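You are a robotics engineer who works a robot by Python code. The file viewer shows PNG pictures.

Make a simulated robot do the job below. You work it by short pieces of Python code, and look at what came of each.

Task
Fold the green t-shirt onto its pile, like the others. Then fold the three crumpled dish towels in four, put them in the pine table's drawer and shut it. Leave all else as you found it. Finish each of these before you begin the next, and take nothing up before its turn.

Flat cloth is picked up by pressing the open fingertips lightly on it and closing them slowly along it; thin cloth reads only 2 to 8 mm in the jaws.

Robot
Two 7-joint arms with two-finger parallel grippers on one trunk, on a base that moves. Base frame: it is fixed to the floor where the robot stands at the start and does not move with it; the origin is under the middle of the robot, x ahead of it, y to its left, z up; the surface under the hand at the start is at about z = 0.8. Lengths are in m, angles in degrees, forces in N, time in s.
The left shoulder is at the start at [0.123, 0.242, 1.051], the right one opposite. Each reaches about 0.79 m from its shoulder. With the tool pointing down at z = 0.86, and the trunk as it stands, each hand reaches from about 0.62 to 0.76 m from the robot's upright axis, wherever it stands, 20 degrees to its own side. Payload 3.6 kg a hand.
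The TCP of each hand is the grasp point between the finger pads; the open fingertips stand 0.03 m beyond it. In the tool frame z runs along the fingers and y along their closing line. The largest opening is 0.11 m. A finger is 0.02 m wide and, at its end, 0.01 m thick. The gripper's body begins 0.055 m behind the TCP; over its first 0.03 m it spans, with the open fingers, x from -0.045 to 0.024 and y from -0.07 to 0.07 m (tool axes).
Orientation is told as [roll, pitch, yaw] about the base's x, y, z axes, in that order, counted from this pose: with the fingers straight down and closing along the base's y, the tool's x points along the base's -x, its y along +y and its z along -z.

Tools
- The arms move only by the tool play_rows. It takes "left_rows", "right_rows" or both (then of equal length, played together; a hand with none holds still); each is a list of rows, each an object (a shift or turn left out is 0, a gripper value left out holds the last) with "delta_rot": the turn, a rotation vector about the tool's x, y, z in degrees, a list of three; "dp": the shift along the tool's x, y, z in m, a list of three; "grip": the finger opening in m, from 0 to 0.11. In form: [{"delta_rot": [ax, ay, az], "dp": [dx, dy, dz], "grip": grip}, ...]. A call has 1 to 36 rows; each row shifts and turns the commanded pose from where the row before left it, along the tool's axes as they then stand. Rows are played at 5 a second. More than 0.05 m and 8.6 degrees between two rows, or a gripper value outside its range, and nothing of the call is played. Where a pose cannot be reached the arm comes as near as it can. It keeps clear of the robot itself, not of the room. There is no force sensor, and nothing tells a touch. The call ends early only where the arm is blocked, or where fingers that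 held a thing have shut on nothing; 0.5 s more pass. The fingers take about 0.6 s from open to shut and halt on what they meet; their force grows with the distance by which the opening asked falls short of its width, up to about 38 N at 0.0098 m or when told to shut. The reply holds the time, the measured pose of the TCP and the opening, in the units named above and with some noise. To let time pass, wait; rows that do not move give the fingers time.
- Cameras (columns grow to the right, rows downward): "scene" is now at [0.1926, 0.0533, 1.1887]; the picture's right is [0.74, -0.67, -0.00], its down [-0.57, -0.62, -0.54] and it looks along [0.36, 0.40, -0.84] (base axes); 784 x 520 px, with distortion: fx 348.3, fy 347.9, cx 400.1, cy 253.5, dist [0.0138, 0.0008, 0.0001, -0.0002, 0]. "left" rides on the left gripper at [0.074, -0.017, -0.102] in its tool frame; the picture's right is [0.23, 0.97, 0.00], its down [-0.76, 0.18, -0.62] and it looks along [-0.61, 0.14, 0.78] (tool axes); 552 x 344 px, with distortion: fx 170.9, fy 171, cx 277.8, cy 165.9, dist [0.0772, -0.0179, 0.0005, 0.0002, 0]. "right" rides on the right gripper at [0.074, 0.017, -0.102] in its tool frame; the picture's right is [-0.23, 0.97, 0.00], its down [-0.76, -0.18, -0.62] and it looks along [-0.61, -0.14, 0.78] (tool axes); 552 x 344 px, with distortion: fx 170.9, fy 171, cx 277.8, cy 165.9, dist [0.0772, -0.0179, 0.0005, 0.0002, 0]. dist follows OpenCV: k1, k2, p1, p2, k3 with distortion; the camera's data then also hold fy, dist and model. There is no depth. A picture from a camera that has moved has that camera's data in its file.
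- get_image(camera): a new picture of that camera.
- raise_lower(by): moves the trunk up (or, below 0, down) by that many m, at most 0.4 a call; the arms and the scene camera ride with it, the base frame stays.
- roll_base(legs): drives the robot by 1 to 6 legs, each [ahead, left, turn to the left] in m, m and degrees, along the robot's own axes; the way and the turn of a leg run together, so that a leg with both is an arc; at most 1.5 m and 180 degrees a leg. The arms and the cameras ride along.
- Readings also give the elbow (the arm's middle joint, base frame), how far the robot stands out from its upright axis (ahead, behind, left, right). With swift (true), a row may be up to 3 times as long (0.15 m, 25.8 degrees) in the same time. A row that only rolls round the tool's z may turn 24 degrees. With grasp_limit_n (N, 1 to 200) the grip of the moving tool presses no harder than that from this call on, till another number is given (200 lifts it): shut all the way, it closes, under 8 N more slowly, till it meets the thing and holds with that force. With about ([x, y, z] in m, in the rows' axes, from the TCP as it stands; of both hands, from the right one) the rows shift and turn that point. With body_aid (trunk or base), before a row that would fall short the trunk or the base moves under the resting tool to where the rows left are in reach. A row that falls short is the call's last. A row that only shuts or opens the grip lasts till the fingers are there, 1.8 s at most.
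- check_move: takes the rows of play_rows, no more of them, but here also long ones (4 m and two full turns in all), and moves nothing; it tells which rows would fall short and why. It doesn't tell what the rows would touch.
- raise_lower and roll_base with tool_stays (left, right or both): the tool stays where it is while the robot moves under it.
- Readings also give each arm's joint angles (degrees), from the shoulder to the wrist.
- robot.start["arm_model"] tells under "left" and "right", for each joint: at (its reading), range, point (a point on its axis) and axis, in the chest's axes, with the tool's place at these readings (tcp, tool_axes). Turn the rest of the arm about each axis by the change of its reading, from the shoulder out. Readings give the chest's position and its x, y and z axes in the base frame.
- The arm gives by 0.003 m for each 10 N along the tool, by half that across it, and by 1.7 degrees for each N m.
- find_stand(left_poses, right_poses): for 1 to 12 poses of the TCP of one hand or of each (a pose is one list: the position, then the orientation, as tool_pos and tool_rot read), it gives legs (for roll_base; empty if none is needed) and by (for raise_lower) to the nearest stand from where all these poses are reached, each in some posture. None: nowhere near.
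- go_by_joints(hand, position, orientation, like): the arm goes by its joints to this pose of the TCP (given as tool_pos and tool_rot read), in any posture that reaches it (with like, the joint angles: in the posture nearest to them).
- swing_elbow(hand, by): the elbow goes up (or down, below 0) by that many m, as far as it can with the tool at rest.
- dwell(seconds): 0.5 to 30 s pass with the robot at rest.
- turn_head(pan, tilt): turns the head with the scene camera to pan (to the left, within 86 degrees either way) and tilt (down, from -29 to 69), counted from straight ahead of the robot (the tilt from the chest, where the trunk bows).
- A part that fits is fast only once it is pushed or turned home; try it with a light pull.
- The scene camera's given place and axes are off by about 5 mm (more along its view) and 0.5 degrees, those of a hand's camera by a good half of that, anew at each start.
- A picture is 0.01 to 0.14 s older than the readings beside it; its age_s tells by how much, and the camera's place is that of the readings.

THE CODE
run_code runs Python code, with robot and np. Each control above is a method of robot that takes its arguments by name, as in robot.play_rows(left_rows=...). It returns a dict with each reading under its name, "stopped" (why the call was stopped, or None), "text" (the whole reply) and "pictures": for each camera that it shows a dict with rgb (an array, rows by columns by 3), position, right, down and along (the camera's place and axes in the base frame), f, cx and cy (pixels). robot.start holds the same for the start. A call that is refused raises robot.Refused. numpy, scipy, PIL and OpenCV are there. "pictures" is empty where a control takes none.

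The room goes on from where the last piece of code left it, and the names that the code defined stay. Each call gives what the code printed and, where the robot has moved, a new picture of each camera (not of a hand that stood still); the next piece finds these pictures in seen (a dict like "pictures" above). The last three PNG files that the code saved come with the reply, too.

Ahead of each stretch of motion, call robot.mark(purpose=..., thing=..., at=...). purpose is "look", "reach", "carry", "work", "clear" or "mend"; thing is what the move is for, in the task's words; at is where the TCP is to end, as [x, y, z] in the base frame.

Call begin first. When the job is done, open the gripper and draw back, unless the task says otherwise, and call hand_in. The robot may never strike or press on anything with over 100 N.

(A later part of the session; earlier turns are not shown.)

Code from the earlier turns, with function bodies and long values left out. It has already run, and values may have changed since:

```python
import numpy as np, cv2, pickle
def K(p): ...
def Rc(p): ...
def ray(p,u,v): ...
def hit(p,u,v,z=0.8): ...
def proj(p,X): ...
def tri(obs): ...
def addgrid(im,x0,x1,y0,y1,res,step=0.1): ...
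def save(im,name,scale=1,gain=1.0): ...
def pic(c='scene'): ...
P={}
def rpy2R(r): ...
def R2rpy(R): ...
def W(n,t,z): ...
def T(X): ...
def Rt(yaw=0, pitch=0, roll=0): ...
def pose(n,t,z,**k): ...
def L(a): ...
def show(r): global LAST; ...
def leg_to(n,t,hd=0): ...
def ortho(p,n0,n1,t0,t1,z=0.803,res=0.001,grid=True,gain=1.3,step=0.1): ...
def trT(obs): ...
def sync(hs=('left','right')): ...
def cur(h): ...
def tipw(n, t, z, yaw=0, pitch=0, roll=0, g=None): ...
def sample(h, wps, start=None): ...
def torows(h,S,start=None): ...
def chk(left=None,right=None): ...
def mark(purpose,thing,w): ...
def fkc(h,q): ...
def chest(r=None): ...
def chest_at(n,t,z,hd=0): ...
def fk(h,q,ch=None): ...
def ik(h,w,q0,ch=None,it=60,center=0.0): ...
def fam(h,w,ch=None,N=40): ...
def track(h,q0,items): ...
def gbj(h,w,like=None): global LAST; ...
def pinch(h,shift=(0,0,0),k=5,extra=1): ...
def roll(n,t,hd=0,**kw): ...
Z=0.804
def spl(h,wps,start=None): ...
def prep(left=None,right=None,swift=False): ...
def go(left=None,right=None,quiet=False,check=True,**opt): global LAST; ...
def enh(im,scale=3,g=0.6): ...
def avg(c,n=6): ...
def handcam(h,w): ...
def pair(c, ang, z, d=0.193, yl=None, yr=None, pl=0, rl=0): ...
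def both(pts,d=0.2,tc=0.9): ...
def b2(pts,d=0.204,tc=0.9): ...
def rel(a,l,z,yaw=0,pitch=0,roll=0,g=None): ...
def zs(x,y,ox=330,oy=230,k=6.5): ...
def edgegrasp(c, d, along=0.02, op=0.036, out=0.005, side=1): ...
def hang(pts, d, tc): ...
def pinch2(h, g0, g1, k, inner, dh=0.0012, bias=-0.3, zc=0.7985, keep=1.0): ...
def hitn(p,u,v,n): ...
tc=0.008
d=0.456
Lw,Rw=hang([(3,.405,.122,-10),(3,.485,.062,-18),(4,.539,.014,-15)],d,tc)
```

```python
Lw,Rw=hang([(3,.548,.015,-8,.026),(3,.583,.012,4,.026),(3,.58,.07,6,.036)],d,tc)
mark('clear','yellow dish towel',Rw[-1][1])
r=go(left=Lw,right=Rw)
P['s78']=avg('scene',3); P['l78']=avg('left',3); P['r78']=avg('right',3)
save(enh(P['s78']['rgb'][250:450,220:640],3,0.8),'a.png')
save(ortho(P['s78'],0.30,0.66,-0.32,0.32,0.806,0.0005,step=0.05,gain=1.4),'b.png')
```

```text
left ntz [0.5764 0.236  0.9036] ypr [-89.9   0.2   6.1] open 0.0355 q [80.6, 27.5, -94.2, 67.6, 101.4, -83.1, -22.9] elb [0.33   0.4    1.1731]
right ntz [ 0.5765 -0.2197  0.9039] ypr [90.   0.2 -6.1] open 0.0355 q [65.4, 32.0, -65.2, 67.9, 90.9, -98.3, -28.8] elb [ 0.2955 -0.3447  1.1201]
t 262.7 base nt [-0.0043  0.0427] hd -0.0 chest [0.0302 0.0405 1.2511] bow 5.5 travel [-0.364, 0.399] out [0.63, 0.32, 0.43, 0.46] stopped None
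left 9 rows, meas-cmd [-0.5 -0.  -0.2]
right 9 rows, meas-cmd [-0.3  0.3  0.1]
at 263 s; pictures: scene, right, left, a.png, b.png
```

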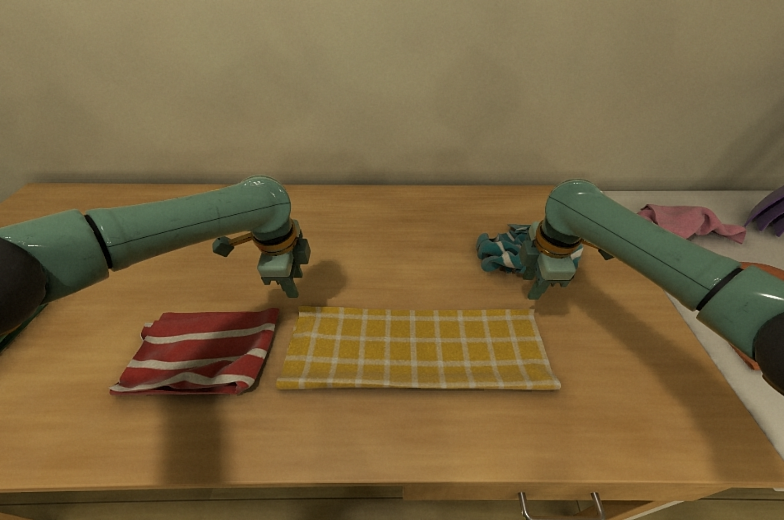

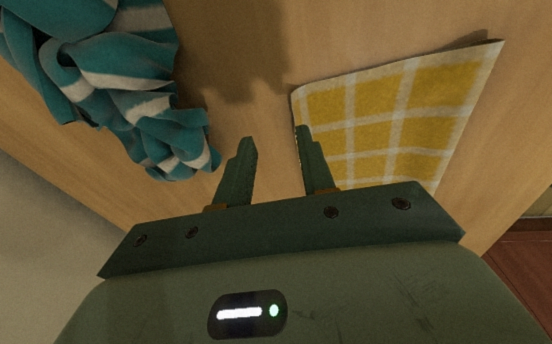

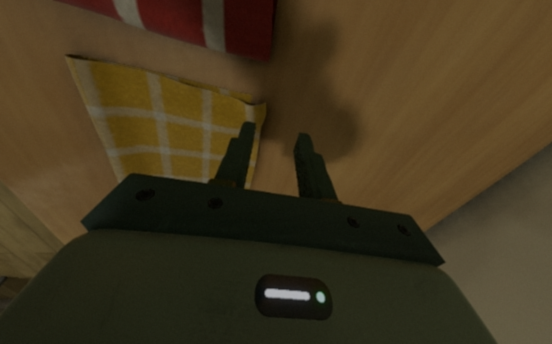

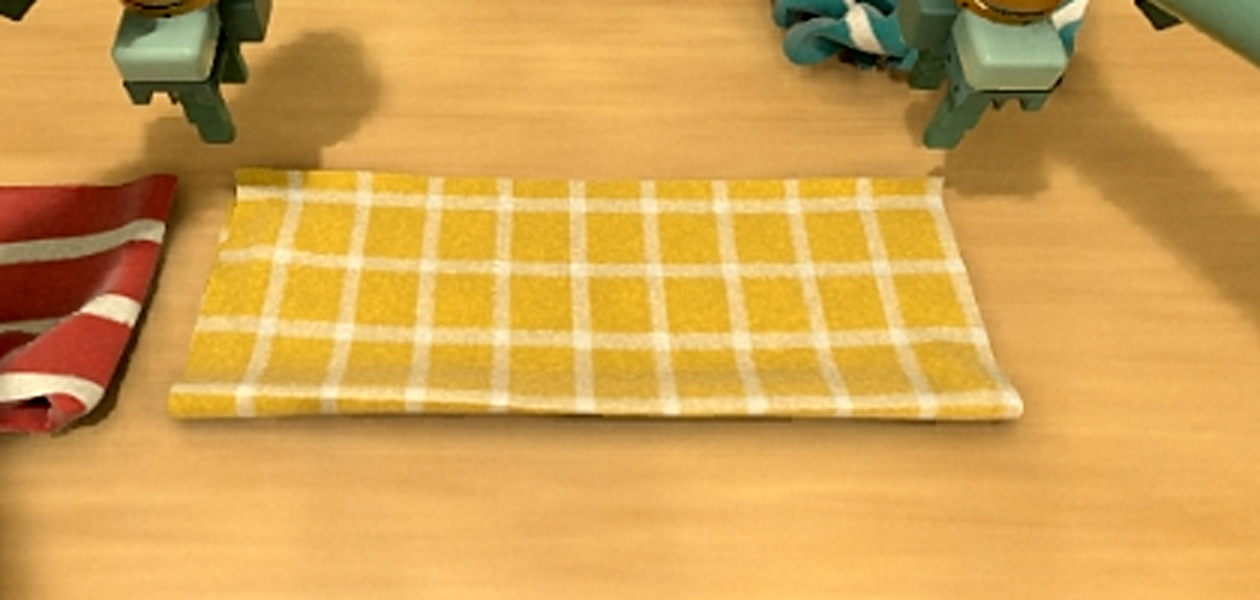

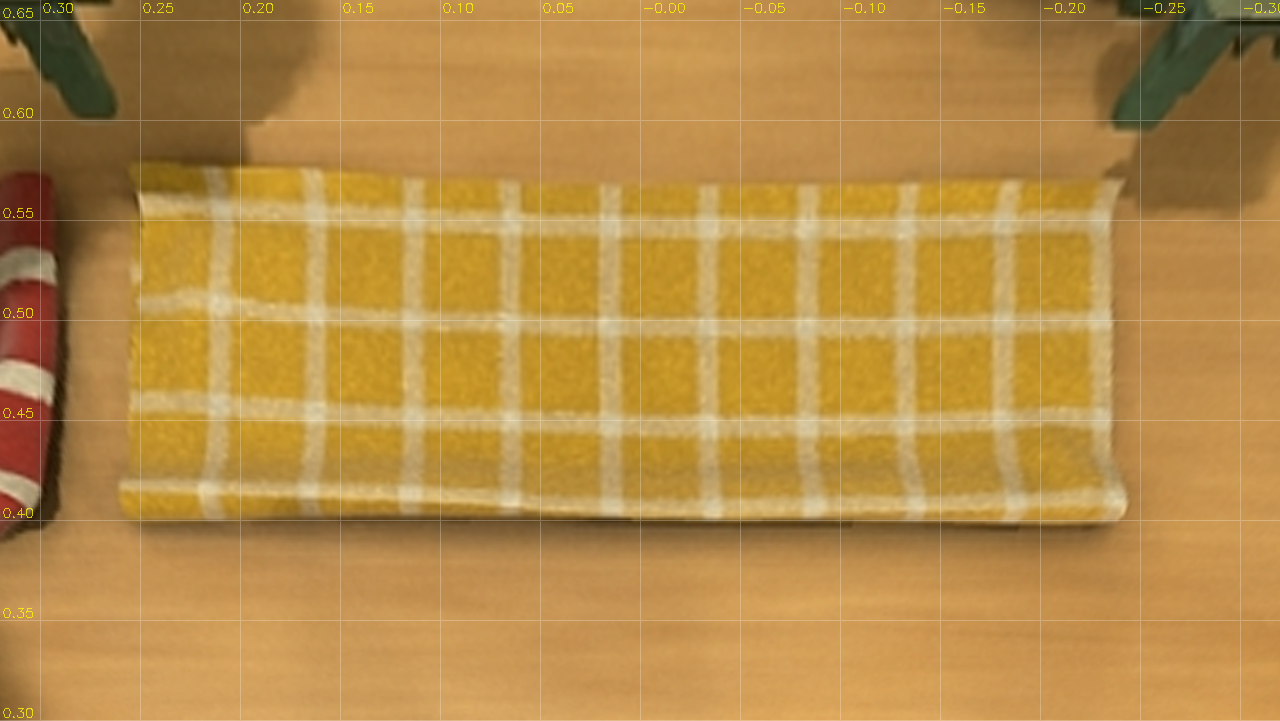

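```python
print('right end',T(hit(P['r78'],380,68,0.805)),T(hit(P['r78'],330,78,0.805)),T(hit(P['r78'],440,53,0.805)))
mark('reach','yellow dish towel',tipw(0.475,-0.222,0.86))
r=go(left=[(4,tipw(0.54,0.18,0.93,-62,0,0,0.04)),(8,tipw(0.475,-0.025,0.90,0,0,0,0.047))],
     right=[(4,tipw(0.53,-0.25,0.96,80,0,0,0.036)),(8,tipw(0.43,-0.30,1.02,50,0,0,0.036))])
r=roll(0.0,-0.155)
P['s79']=avg('scene',3); P['l79']=avg('left',4)
save(enh(P['l79']['rgb'][0:240,120:440],4,0.9),'a.png')
save(ortho(P['l79'],0.38,0.60,-0.32,-0.10,0.805,0.00025,step=0.02,gain=1.6),'b.png')
```

```text
right end [ 0.4825 -0.2395  0.805 ] [ 0.5274 -0.2414  0.805 ] [ 0.4368 -0.2399  0.805 ]
left ntz [ 0.4748 -0.0248  0.93  ] ypr [ 0. -0.  0.] open 0.0476 q [90.2, -5.8, -108.9, 64.1, 117.7, -84.5, 94.8] elb [0.3546 0.2229 1.2121]
right ntz [ 0.43   -0.2994  1.0501] ypr [49.9 -0.1 -0.1] open 0.0355 q [78.8, 65.4, -71.2, 109.9, 124.3, -117.8, 32.7] elb [ 0.1996 -0.4738  1.214 ]
t 265.9 base nt [-0.0043  0.0427] hd -0.0 chest [0.0303 0.0409 1.2513] bow 5.5 travel [-0.364, 0.399] out [0.54, 0.32, 0.3, 0.58] stopped None
left 13 rows, meas-cmd [-0.2  0.2  0. ]
right 13 rows, meas-cmd [-0.   0.6  0.1]
left ntz [ 0.4792 -0.2211  0.9307] ypr [-0.2 -0.   0. ] open 0.0476 q [90.2, -5.8, -108.8, 64.1, 117.7, -84.5, 94.5] elb [0.3588 0.0271 1.212 ]
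right ntz [ 0.4336 -0.4958  1.0498] ypr [50.  -0.1 -0.1] open 0.0355 q [78.8, 65.3, -71.2, 109.8, 124.3, -117.9, 32.7] elb [ 0.2038 -0.6693  1.214 ]
t 268.0 base nt [-0.0004 -0.1545] hd -0.0 chest [ 0.0337 -0.1558  1.2513] bow 5.5 travel [-0.365, 0.398] out [0.54, 0.32, 0.3, 0.59] stopped None
at 268 s; pictures: scene, right, left, a.png, b.png
```

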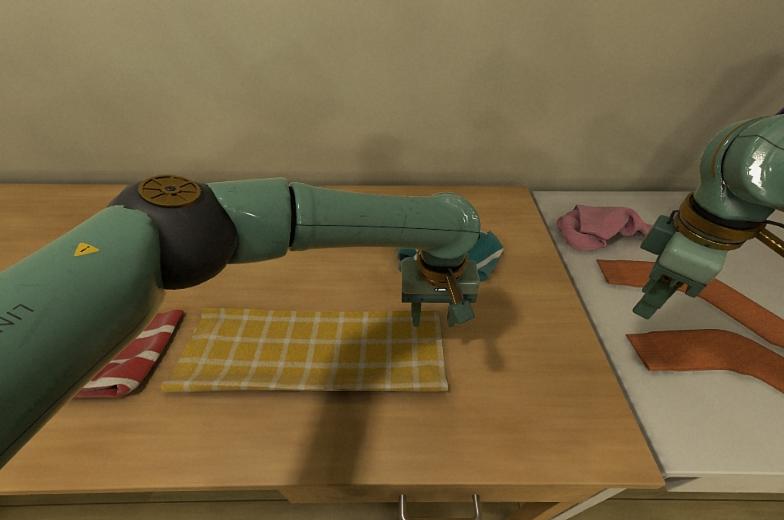

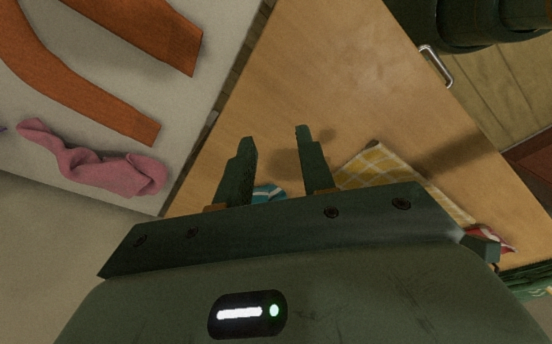

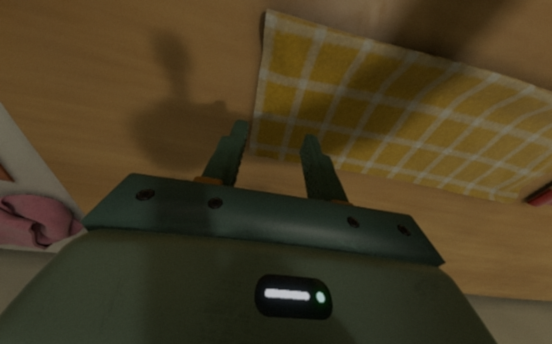

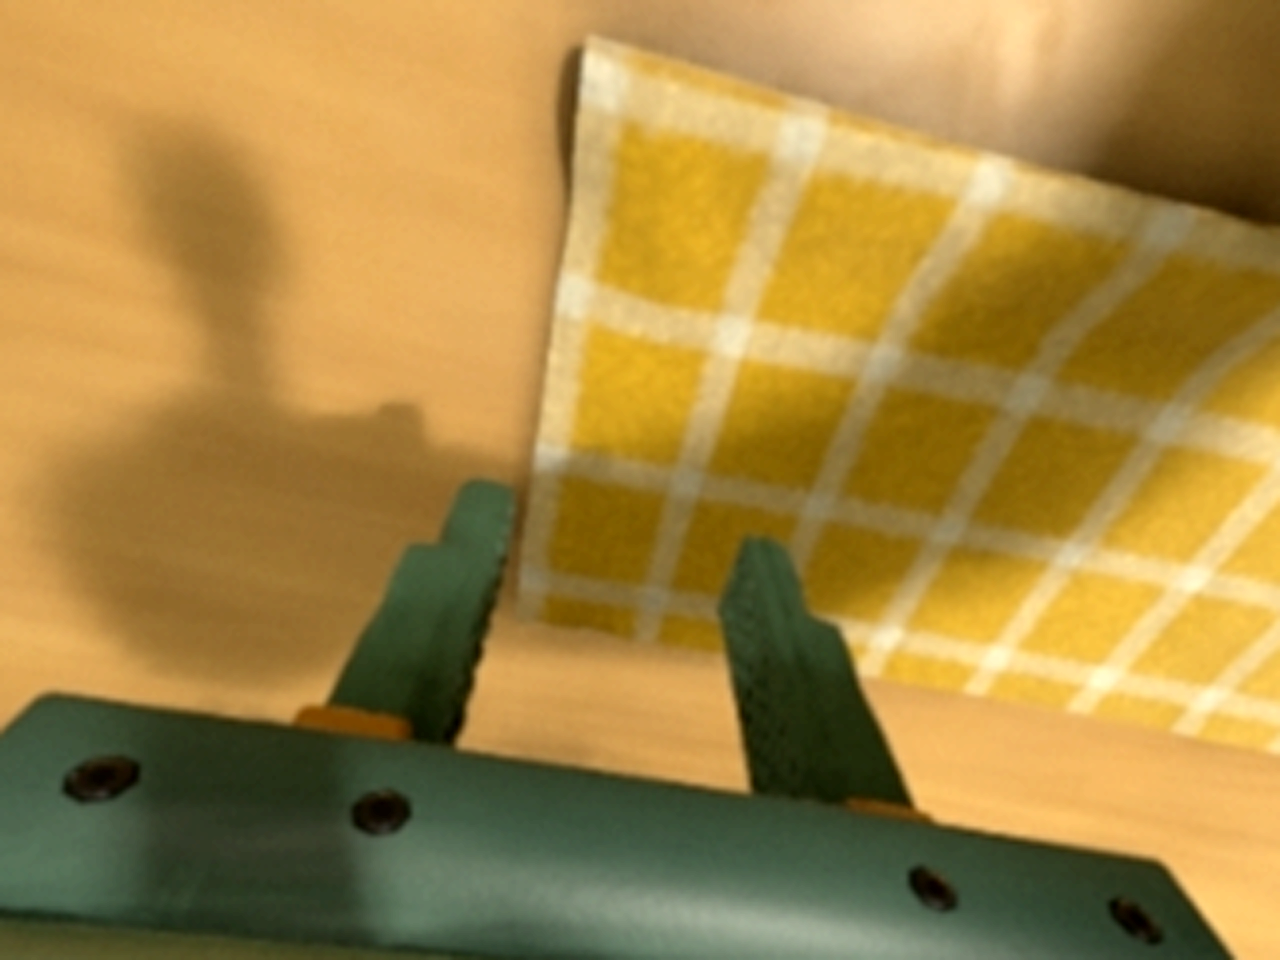

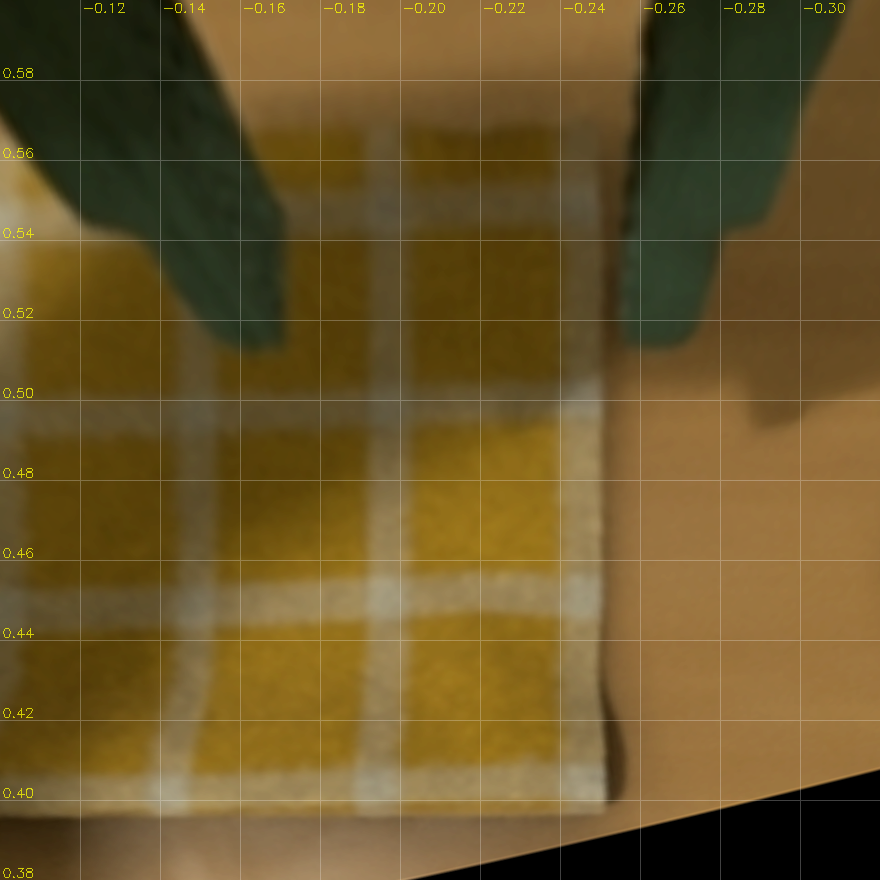

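```python
op=0.047; tg=-0.250-0.006+op/2
rl=np.degrees(np.arctan(0.0012/(op+0.01)))-0.3
w=tipw(0.472,tg,0.7985,0,0,rl,op)
mark('reach','yellow dish towel',w)
r=go(left=[(4,tipw(0.472,tg,0.815,0,0,rl,op)),(2,w)])
P['l80']=avg('left',3)
save(enh(P['l80']['rgb'][0:240,120:440],4,0.9),'a.png')
```

```text
left ntz [ 0.4712 -0.2325  0.8316] ypr [-0.2  0.2  1.1] open 0.0476 q [76.4, -13.7, -111.4, 46.2, 108.9, -78.2, 86.3] elb [ 0.3305 -0.014   1.1427]
right ntz [ 0.4329 -0.495   1.0503] ypr [50.  -0.  -0.1] open 0.0355 q [78.8, 65.3, -71.2, 109.8, 124.3, -117.9, 32.7] elb [ 0.2031 -0.668   1.2142]
t 269.6 base nt [-0.0005 -0.1541] hd -0.0 chest [ 0.0328 -0.1546  1.2515] bow 5.5 travel [-0.365, 0.398] out [0.53, 0.32, 0.31, 0.58] stopped None
left 6 rows, meas-cmd [-0.8  0.5  3.1]
at 270 s; pictures: scene, left, a.png
```

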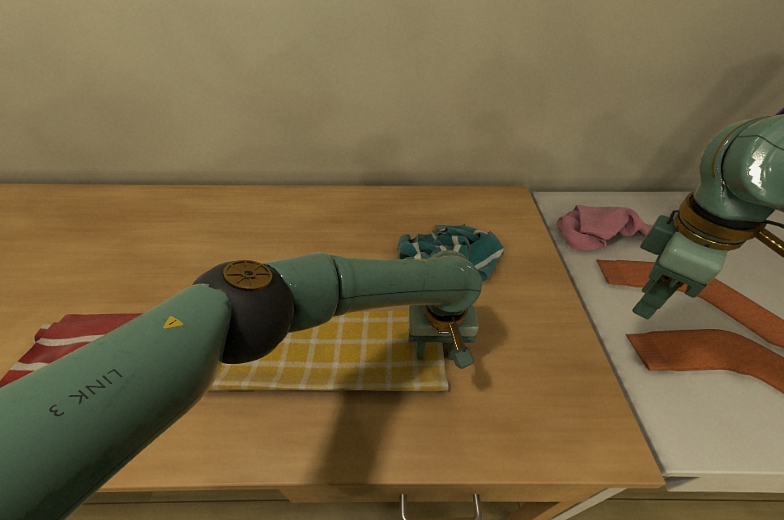

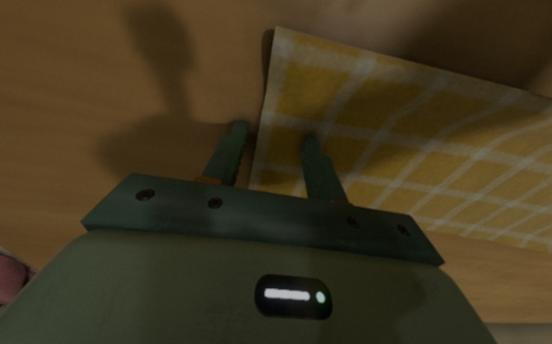

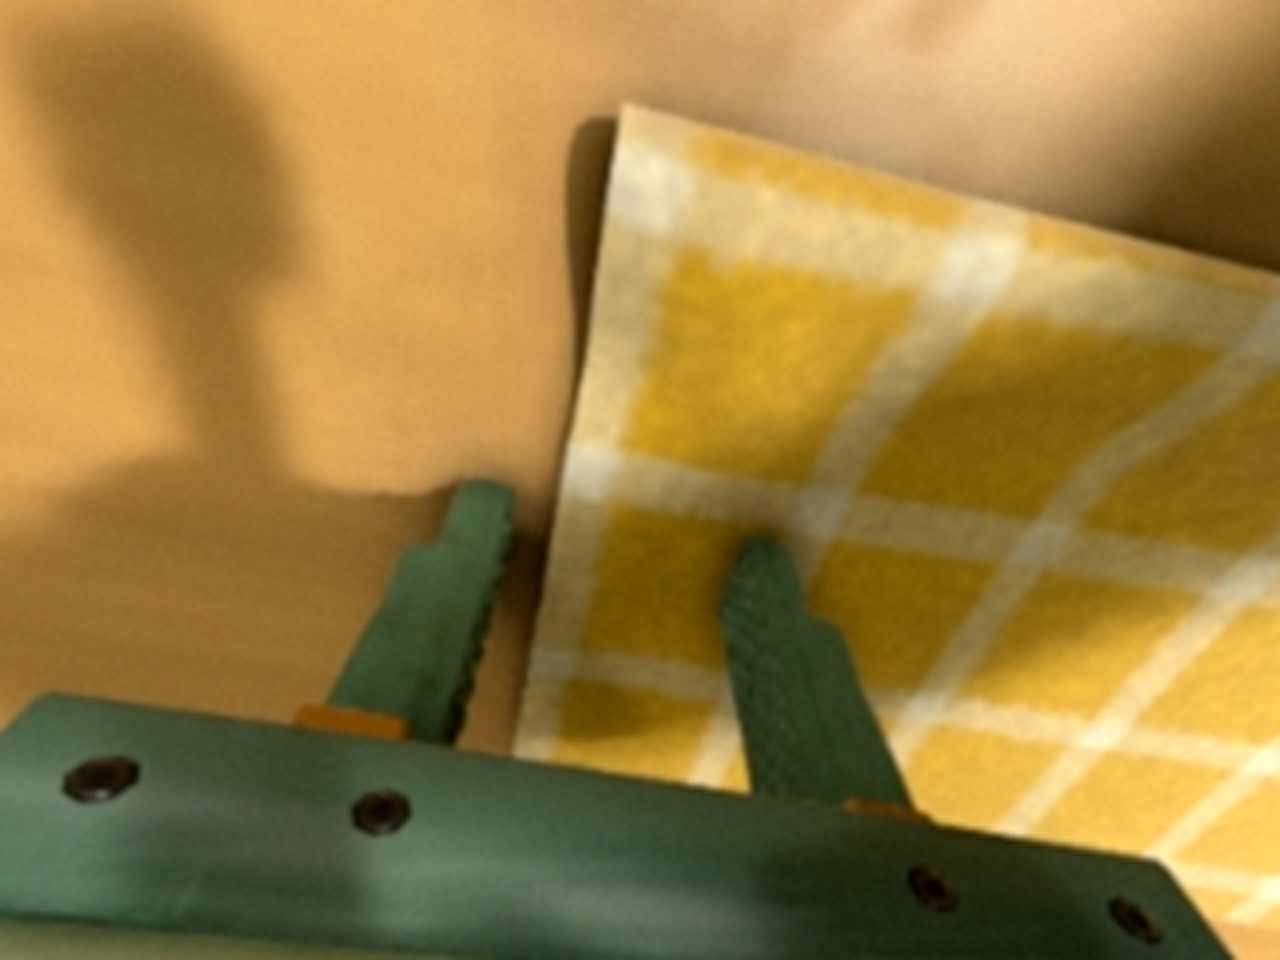

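```python
S=pinch2('left',op,0.0,7,+1,zc=0.7973)
S=np.vstack([S,S[-1:]])
r=go(left=S,quiet=True); print(r['left_opening'], T(r['left_tool_pos']))
P['l81']=avg('left',2)
c=cur('left')
if r['left_opening']>0.001:
    w=tipw(0.472,c[1]+0.008,Z+0.05,0,0,-4,0)
    mark('work','yellow dish towel',w)
    r=go(left=[(3,w)])
P['l82']=avg('left',3); P['r82']=avg('right',3); P['s82']=avg('scene',3)
save(enh(P['l81']['rgb'][0:240,120:440],3,0.9),'a.png')
save(enh(P['l82']['rgb'][0:240,120:440],3,0.9),'b.png')
save(enh(P['s82']['rgb'][290:420,340:520],6,0.9),'c.png')
```

```text
0.0065 [ 0.4717 -0.2121  0.832 ]
left ntz [ 0.4721 -0.1996  0.8837] ypr [-0.1  0.1 -3.9] open 0.0039 q [85.4, -0.5, -110.3, 68.4, 110.0, -75.3, 91.8] elb [0.3592 0.0561 1.1849]
right ntz [ 0.4338 -0.495   1.0499] ypr [50.  -0.1 -0.1] open 0.0355 q [78.9, 65.4, -71.2, 109.9, 124.4, -117.9, 32.7] elb [ 0.2036 -0.6693  1.2141]
t 272.4 base nt [-0.0004 -0.1541] hd -0.0 chest [ 0.0341 -0.1546  1.2511] bow 5.5 travel [-0.365, 0.398] out [0.53, 0.32, 0.3, 0.58] stopped None
left 3 rows, meas-cmd [ 0.1  1.1 -0.2]
at 273 s; pictures: scene, left, a.png, b.png, c.png
```

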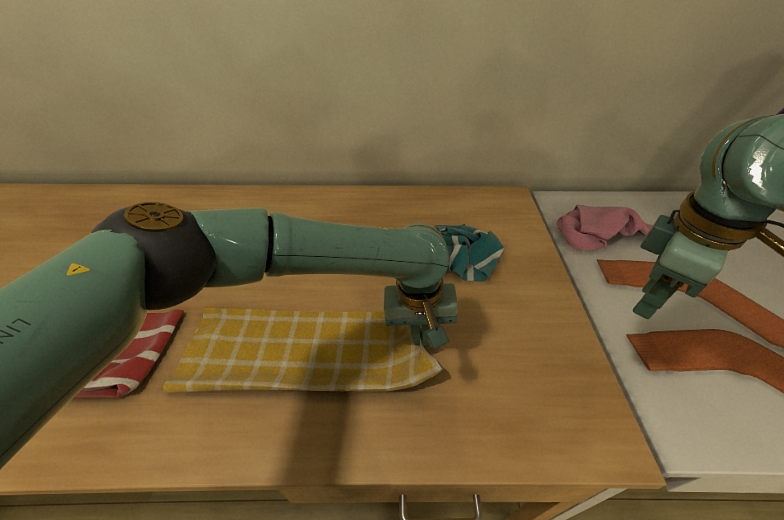

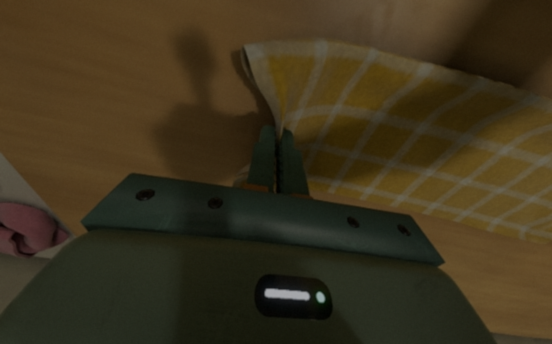

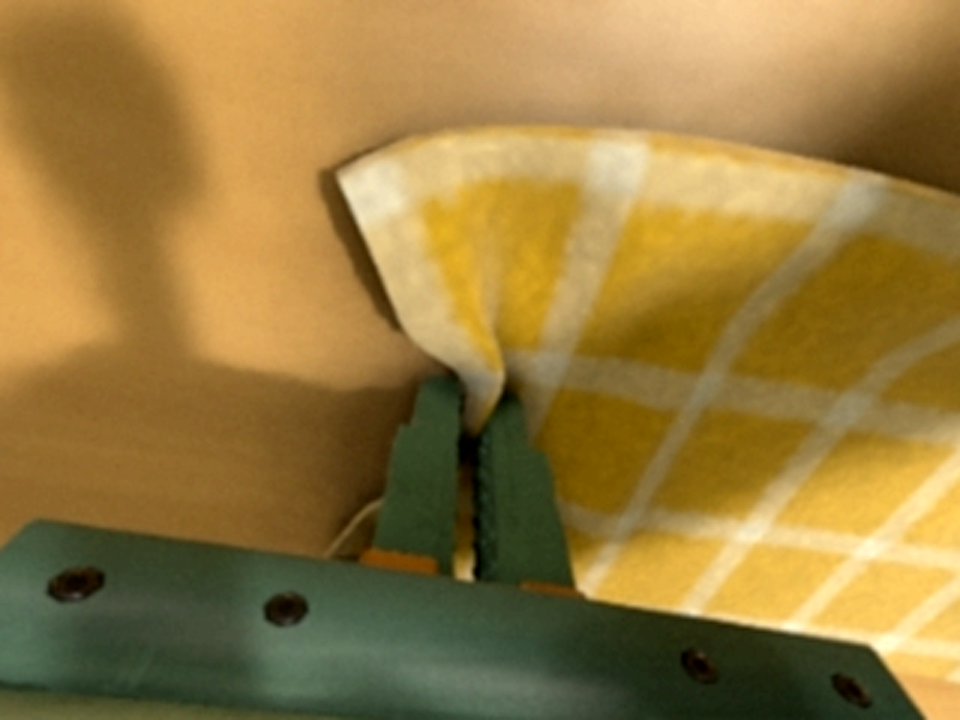

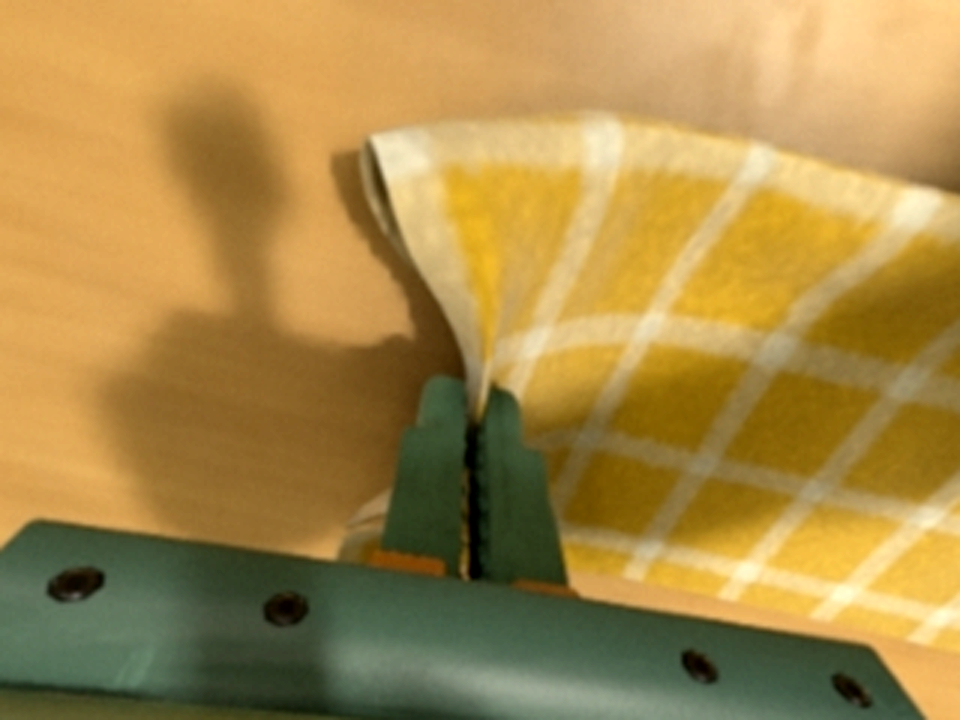

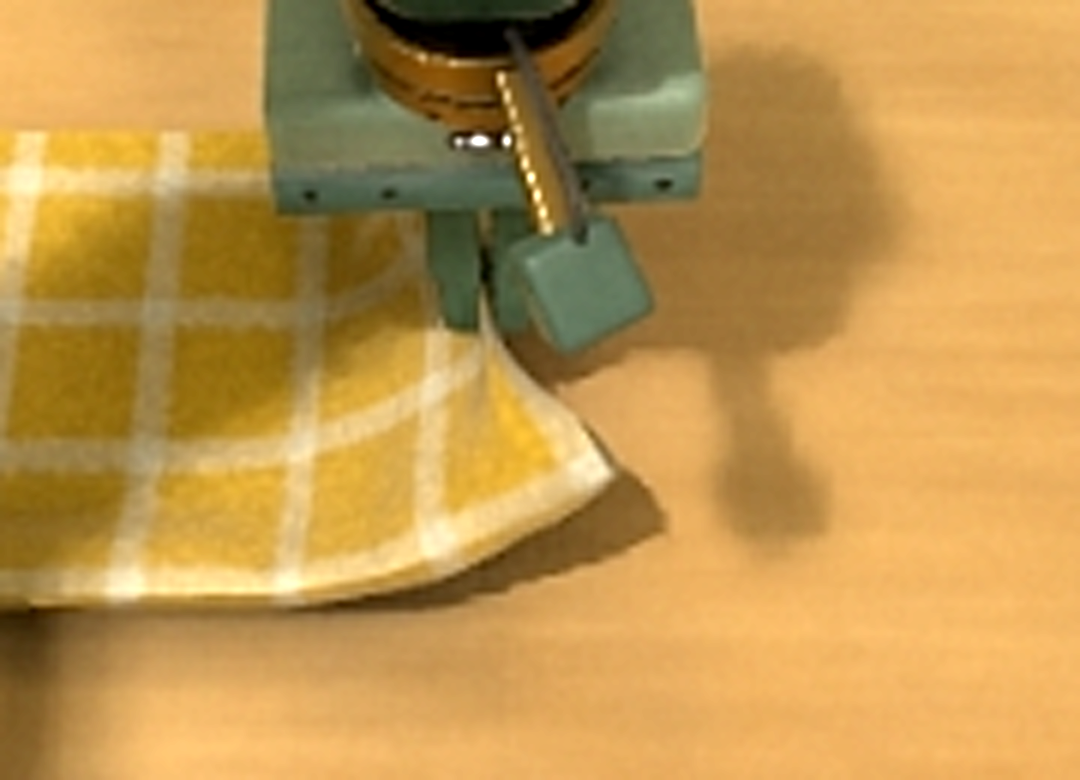

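```python
w=tipw(0.472,0.02,Z+0.125,0,0,-42,0)
mark('work','yellow dish towel',w)
r=go(left=[(3,tipw(0.472,-0.14,Z+0.10,0,0,-22,0)),(4,w)])
P['l83']=avg('left',3); P['r83']=avg('right',3); P['s83']=avg('scene',3)
save(enh(P['l83']['rgb'][0:260,60:440],3,0.9),'a.png')
save(enh(P['s83']['rgb'][250:420,140:440],4,0.9),'c.png')
```

```text
left ntz [0.4719 0.0407 0.9505] ypr [  0.1   0.1 -42. ] open 0.0037 q [72.1, 55.0, -86.2, 93.7, 131.8, -61.8, 38.7] elb [0.2409 0.3251 1.171 ]
right ntz [ 0.4339 -0.4949  1.0498] ypr [50.  -0.1 -0.1] open 0.0355 q [78.9, 65.3, -71.2, 109.9, 124.4, -117.9, 32.7] elb [ 0.2043 -0.6683  1.214 ]
t 275.1 base nt [-0.0004 -0.1541] hd -0.0 chest [ 0.0341 -0.1546  1.2511] bow 5.5 travel [-0.365, 0.398] out [0.53, 0.32, 0.55, 0.58] stopped None
left 8 rows, meas-cmd [-0.1  0.6 -0.8]
at 276 s; pictures: scene, left, a.png, c.png
```

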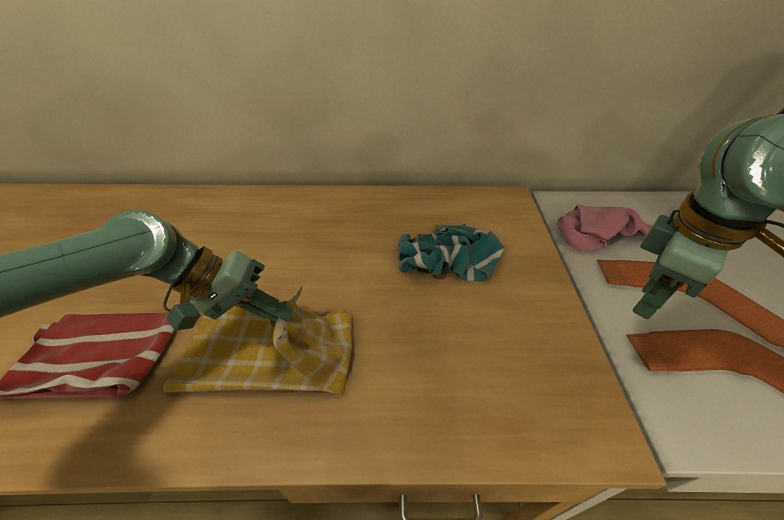

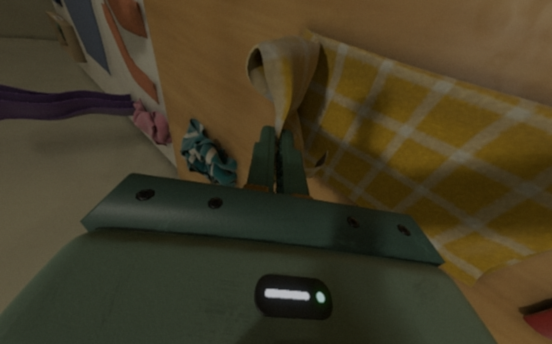

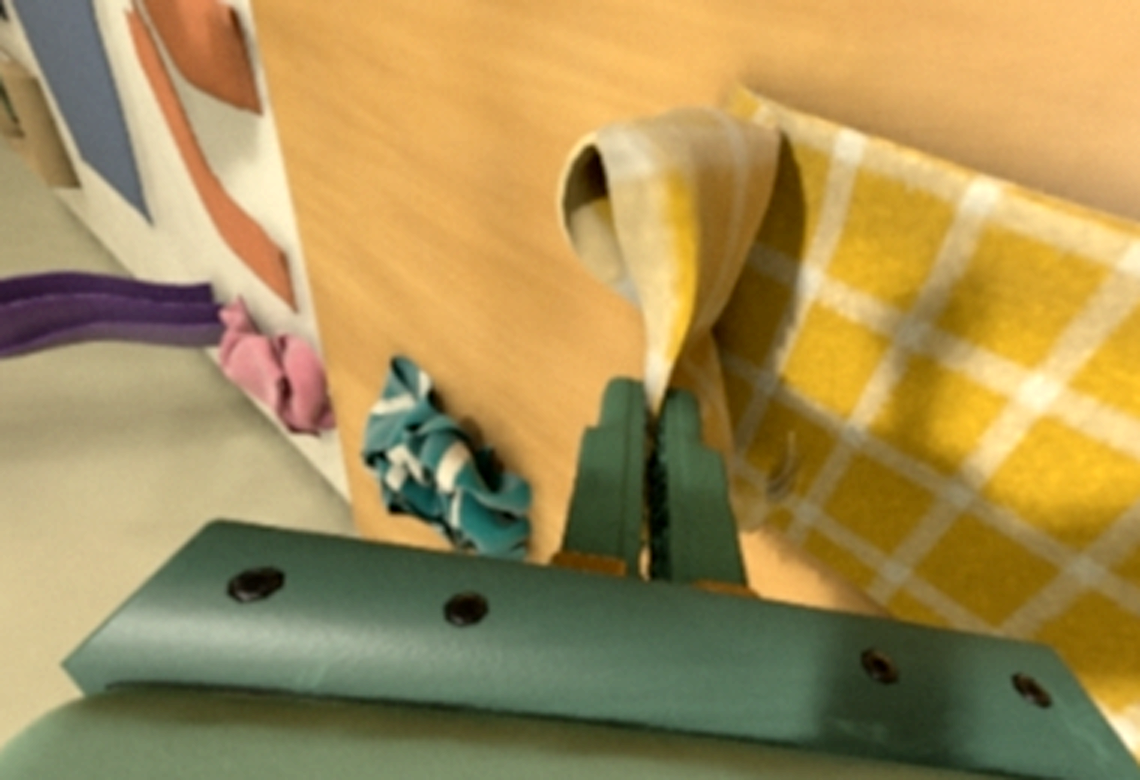

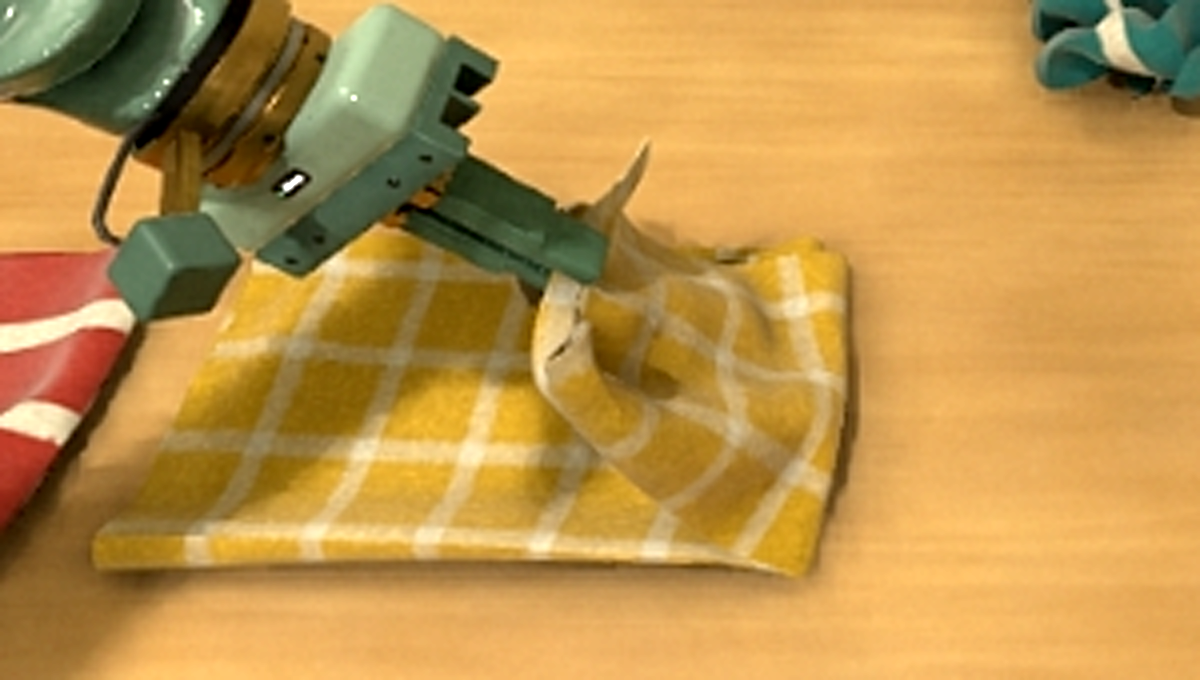

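```python
w=tipw(0.472,0.205,Z+0.024,0,0,-38,0)
mark('work','yellow dish towel',w)
r=go(left=[(3,tipw(0.472,0.125,Z+0.09,0,0,-50,0)),(4,w)])
P['l84']=avg('left',3); P['s84']=avg('scene',3)
save(enh(P['l84']['rgb'][0:260,60:440],3,0.9),'a.png')
save(enh(P['s84']['rgb'][250:420,80:380],4,0.9),'c.png')
save(ortho(P['s84'],0.34,0.62,-0.06,0.32,0.812,0.0004,step=0.05),'b.png')
```

```text
left ntz [0.4716 0.2241 0.851 ] ypr [ -0.1  -0.  -38.1] open 0.0034 q [54.0, 55.4, -70.2, 60.0, 142.2, -81.8, 10.2] elb [0.2109 0.3279 1.125 ]
right ntz [ 0.4337 -0.4949  1.0499] ypr [50.  -0.1 -0.1] open 0.0355 q [78.8, 65.3, -71.2, 109.8, 124.2, -117.8, 32.6] elb [ 0.2041 -0.6682  1.2151]
t 277.6 base nt [-0.0004 -0.1541] hd -0.0 chest [ 0.0337 -0.1547  1.2519] bow 5.5 travel [-0.365, 0.398] out [0.52, 0.32, 0.56, 0.58] stopped None
left 7 rows, meas-cmd [-0.4  0.6 -0.6]
at 278 s; pictures: scene, left, a.png, c.png, b.png
```

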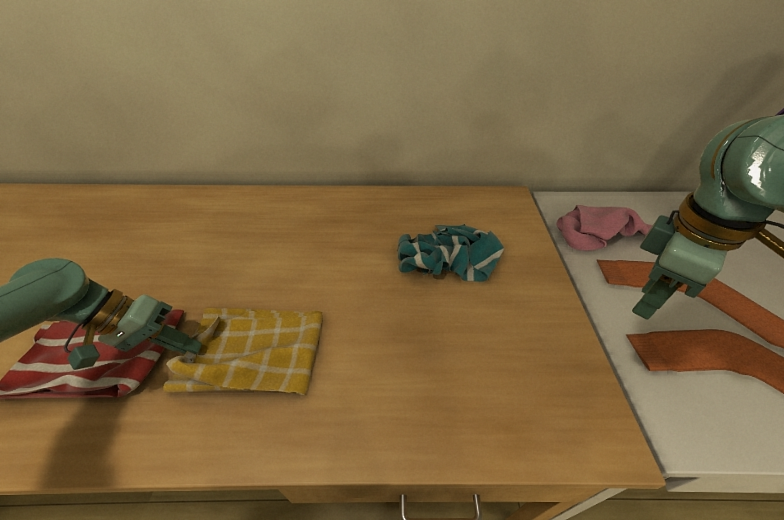

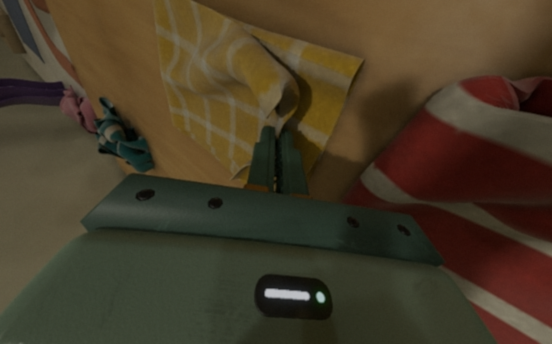

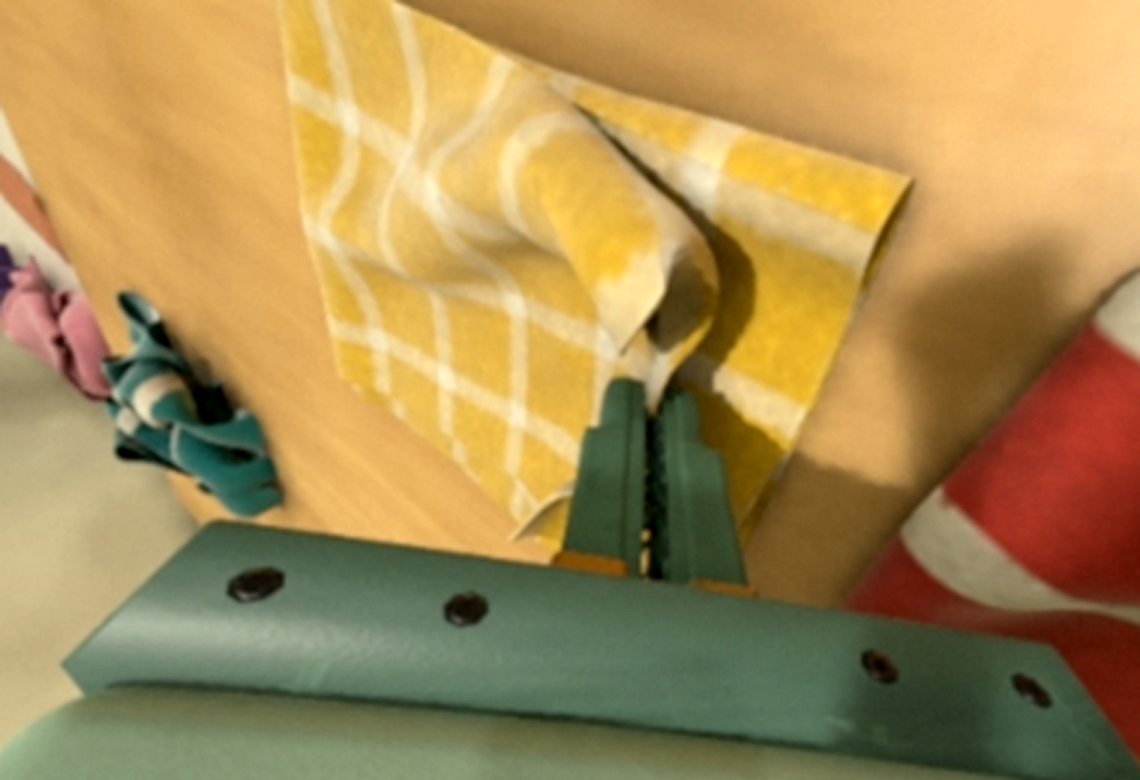

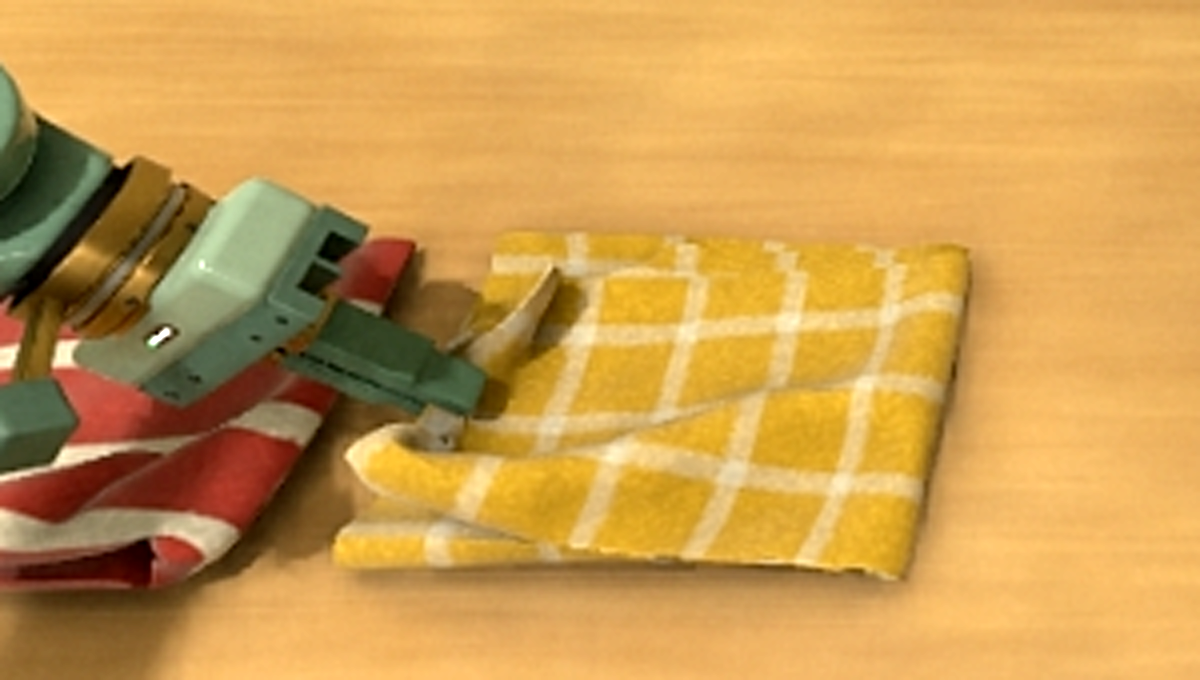

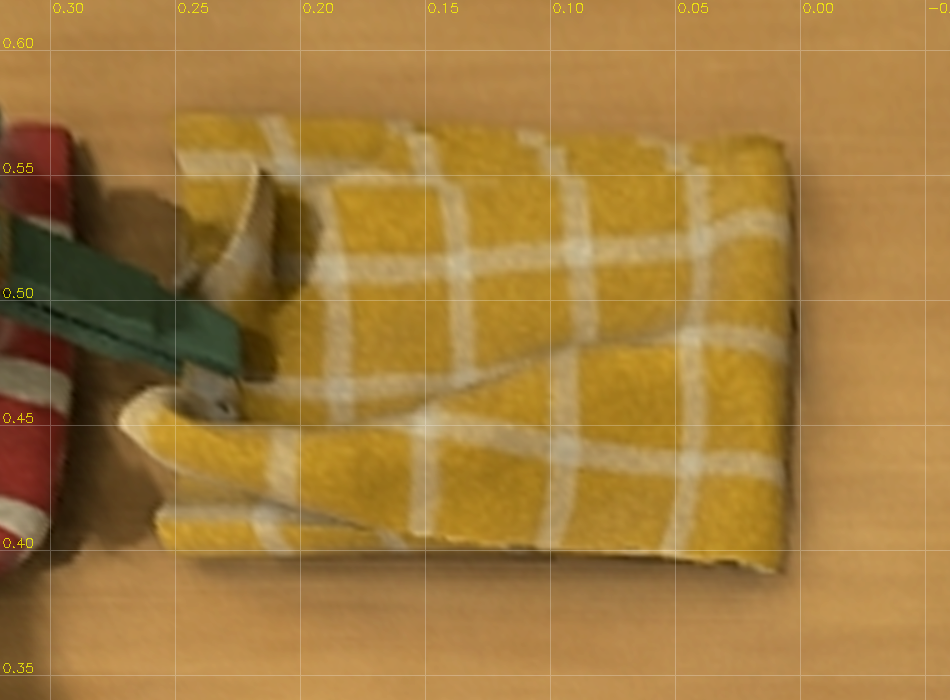

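```python
w=tipw(0.476,0.252,Z+0.06,0,0,2,0.026)
mark('clear','yellow dish towel',w)
r=go(left=[(3,tipw(0.472,0.218,Z+0.02,0,0,-18,0.024)),(3,tipw(0.476,0.25,Z+0.012,0,0,2,0.026)),(2,w)])
P['l85']=avg('left',3); P['s85']=avg('scene',3)
save(enh(P['l85']['rgb'][0:260,60:440],3,0.9),'a.png')
save(enh(P['s85']['rgb'][250:420,80:380],4,0.9),'c.png')
save(ortho(P['s85'],0.34,0.62,-0.06,0.32,0.812,0.0004,step=0.05),'b.png')
```

```text
left ntz [0.4757 0.2515 0.8931] ypr [-0.1  0.3  1.8] open 0.0264 q [69.1, 60.3, -83.3, 85.9, 101.7, -87.5, 52.8] elb [0.2167 0.3431 1.173 ]
right ntz [ 0.4338 -0.4949  1.0497] ypr [50.  -0.1 -0.1] open 0.0355 q [78.8, 65.3, -71.2, 109.8, 124.2, -117.8, 32.6] elb [ 0.2031 -0.668   1.2151]
t 279.8 base nt [-0.0004 -0.1541] hd -0.0 chest [ 0.0338 -0.1548  1.2518] bow 5.5 travel [-0.365, 0.398] out [0.53, 0.32, 0.56, 0.58] stopped None
left 9 rows, meas-cmd [-0.3  0.6 -0.9]
at 280 s; pictures: scene, left, a.png, c.png, b.png
```

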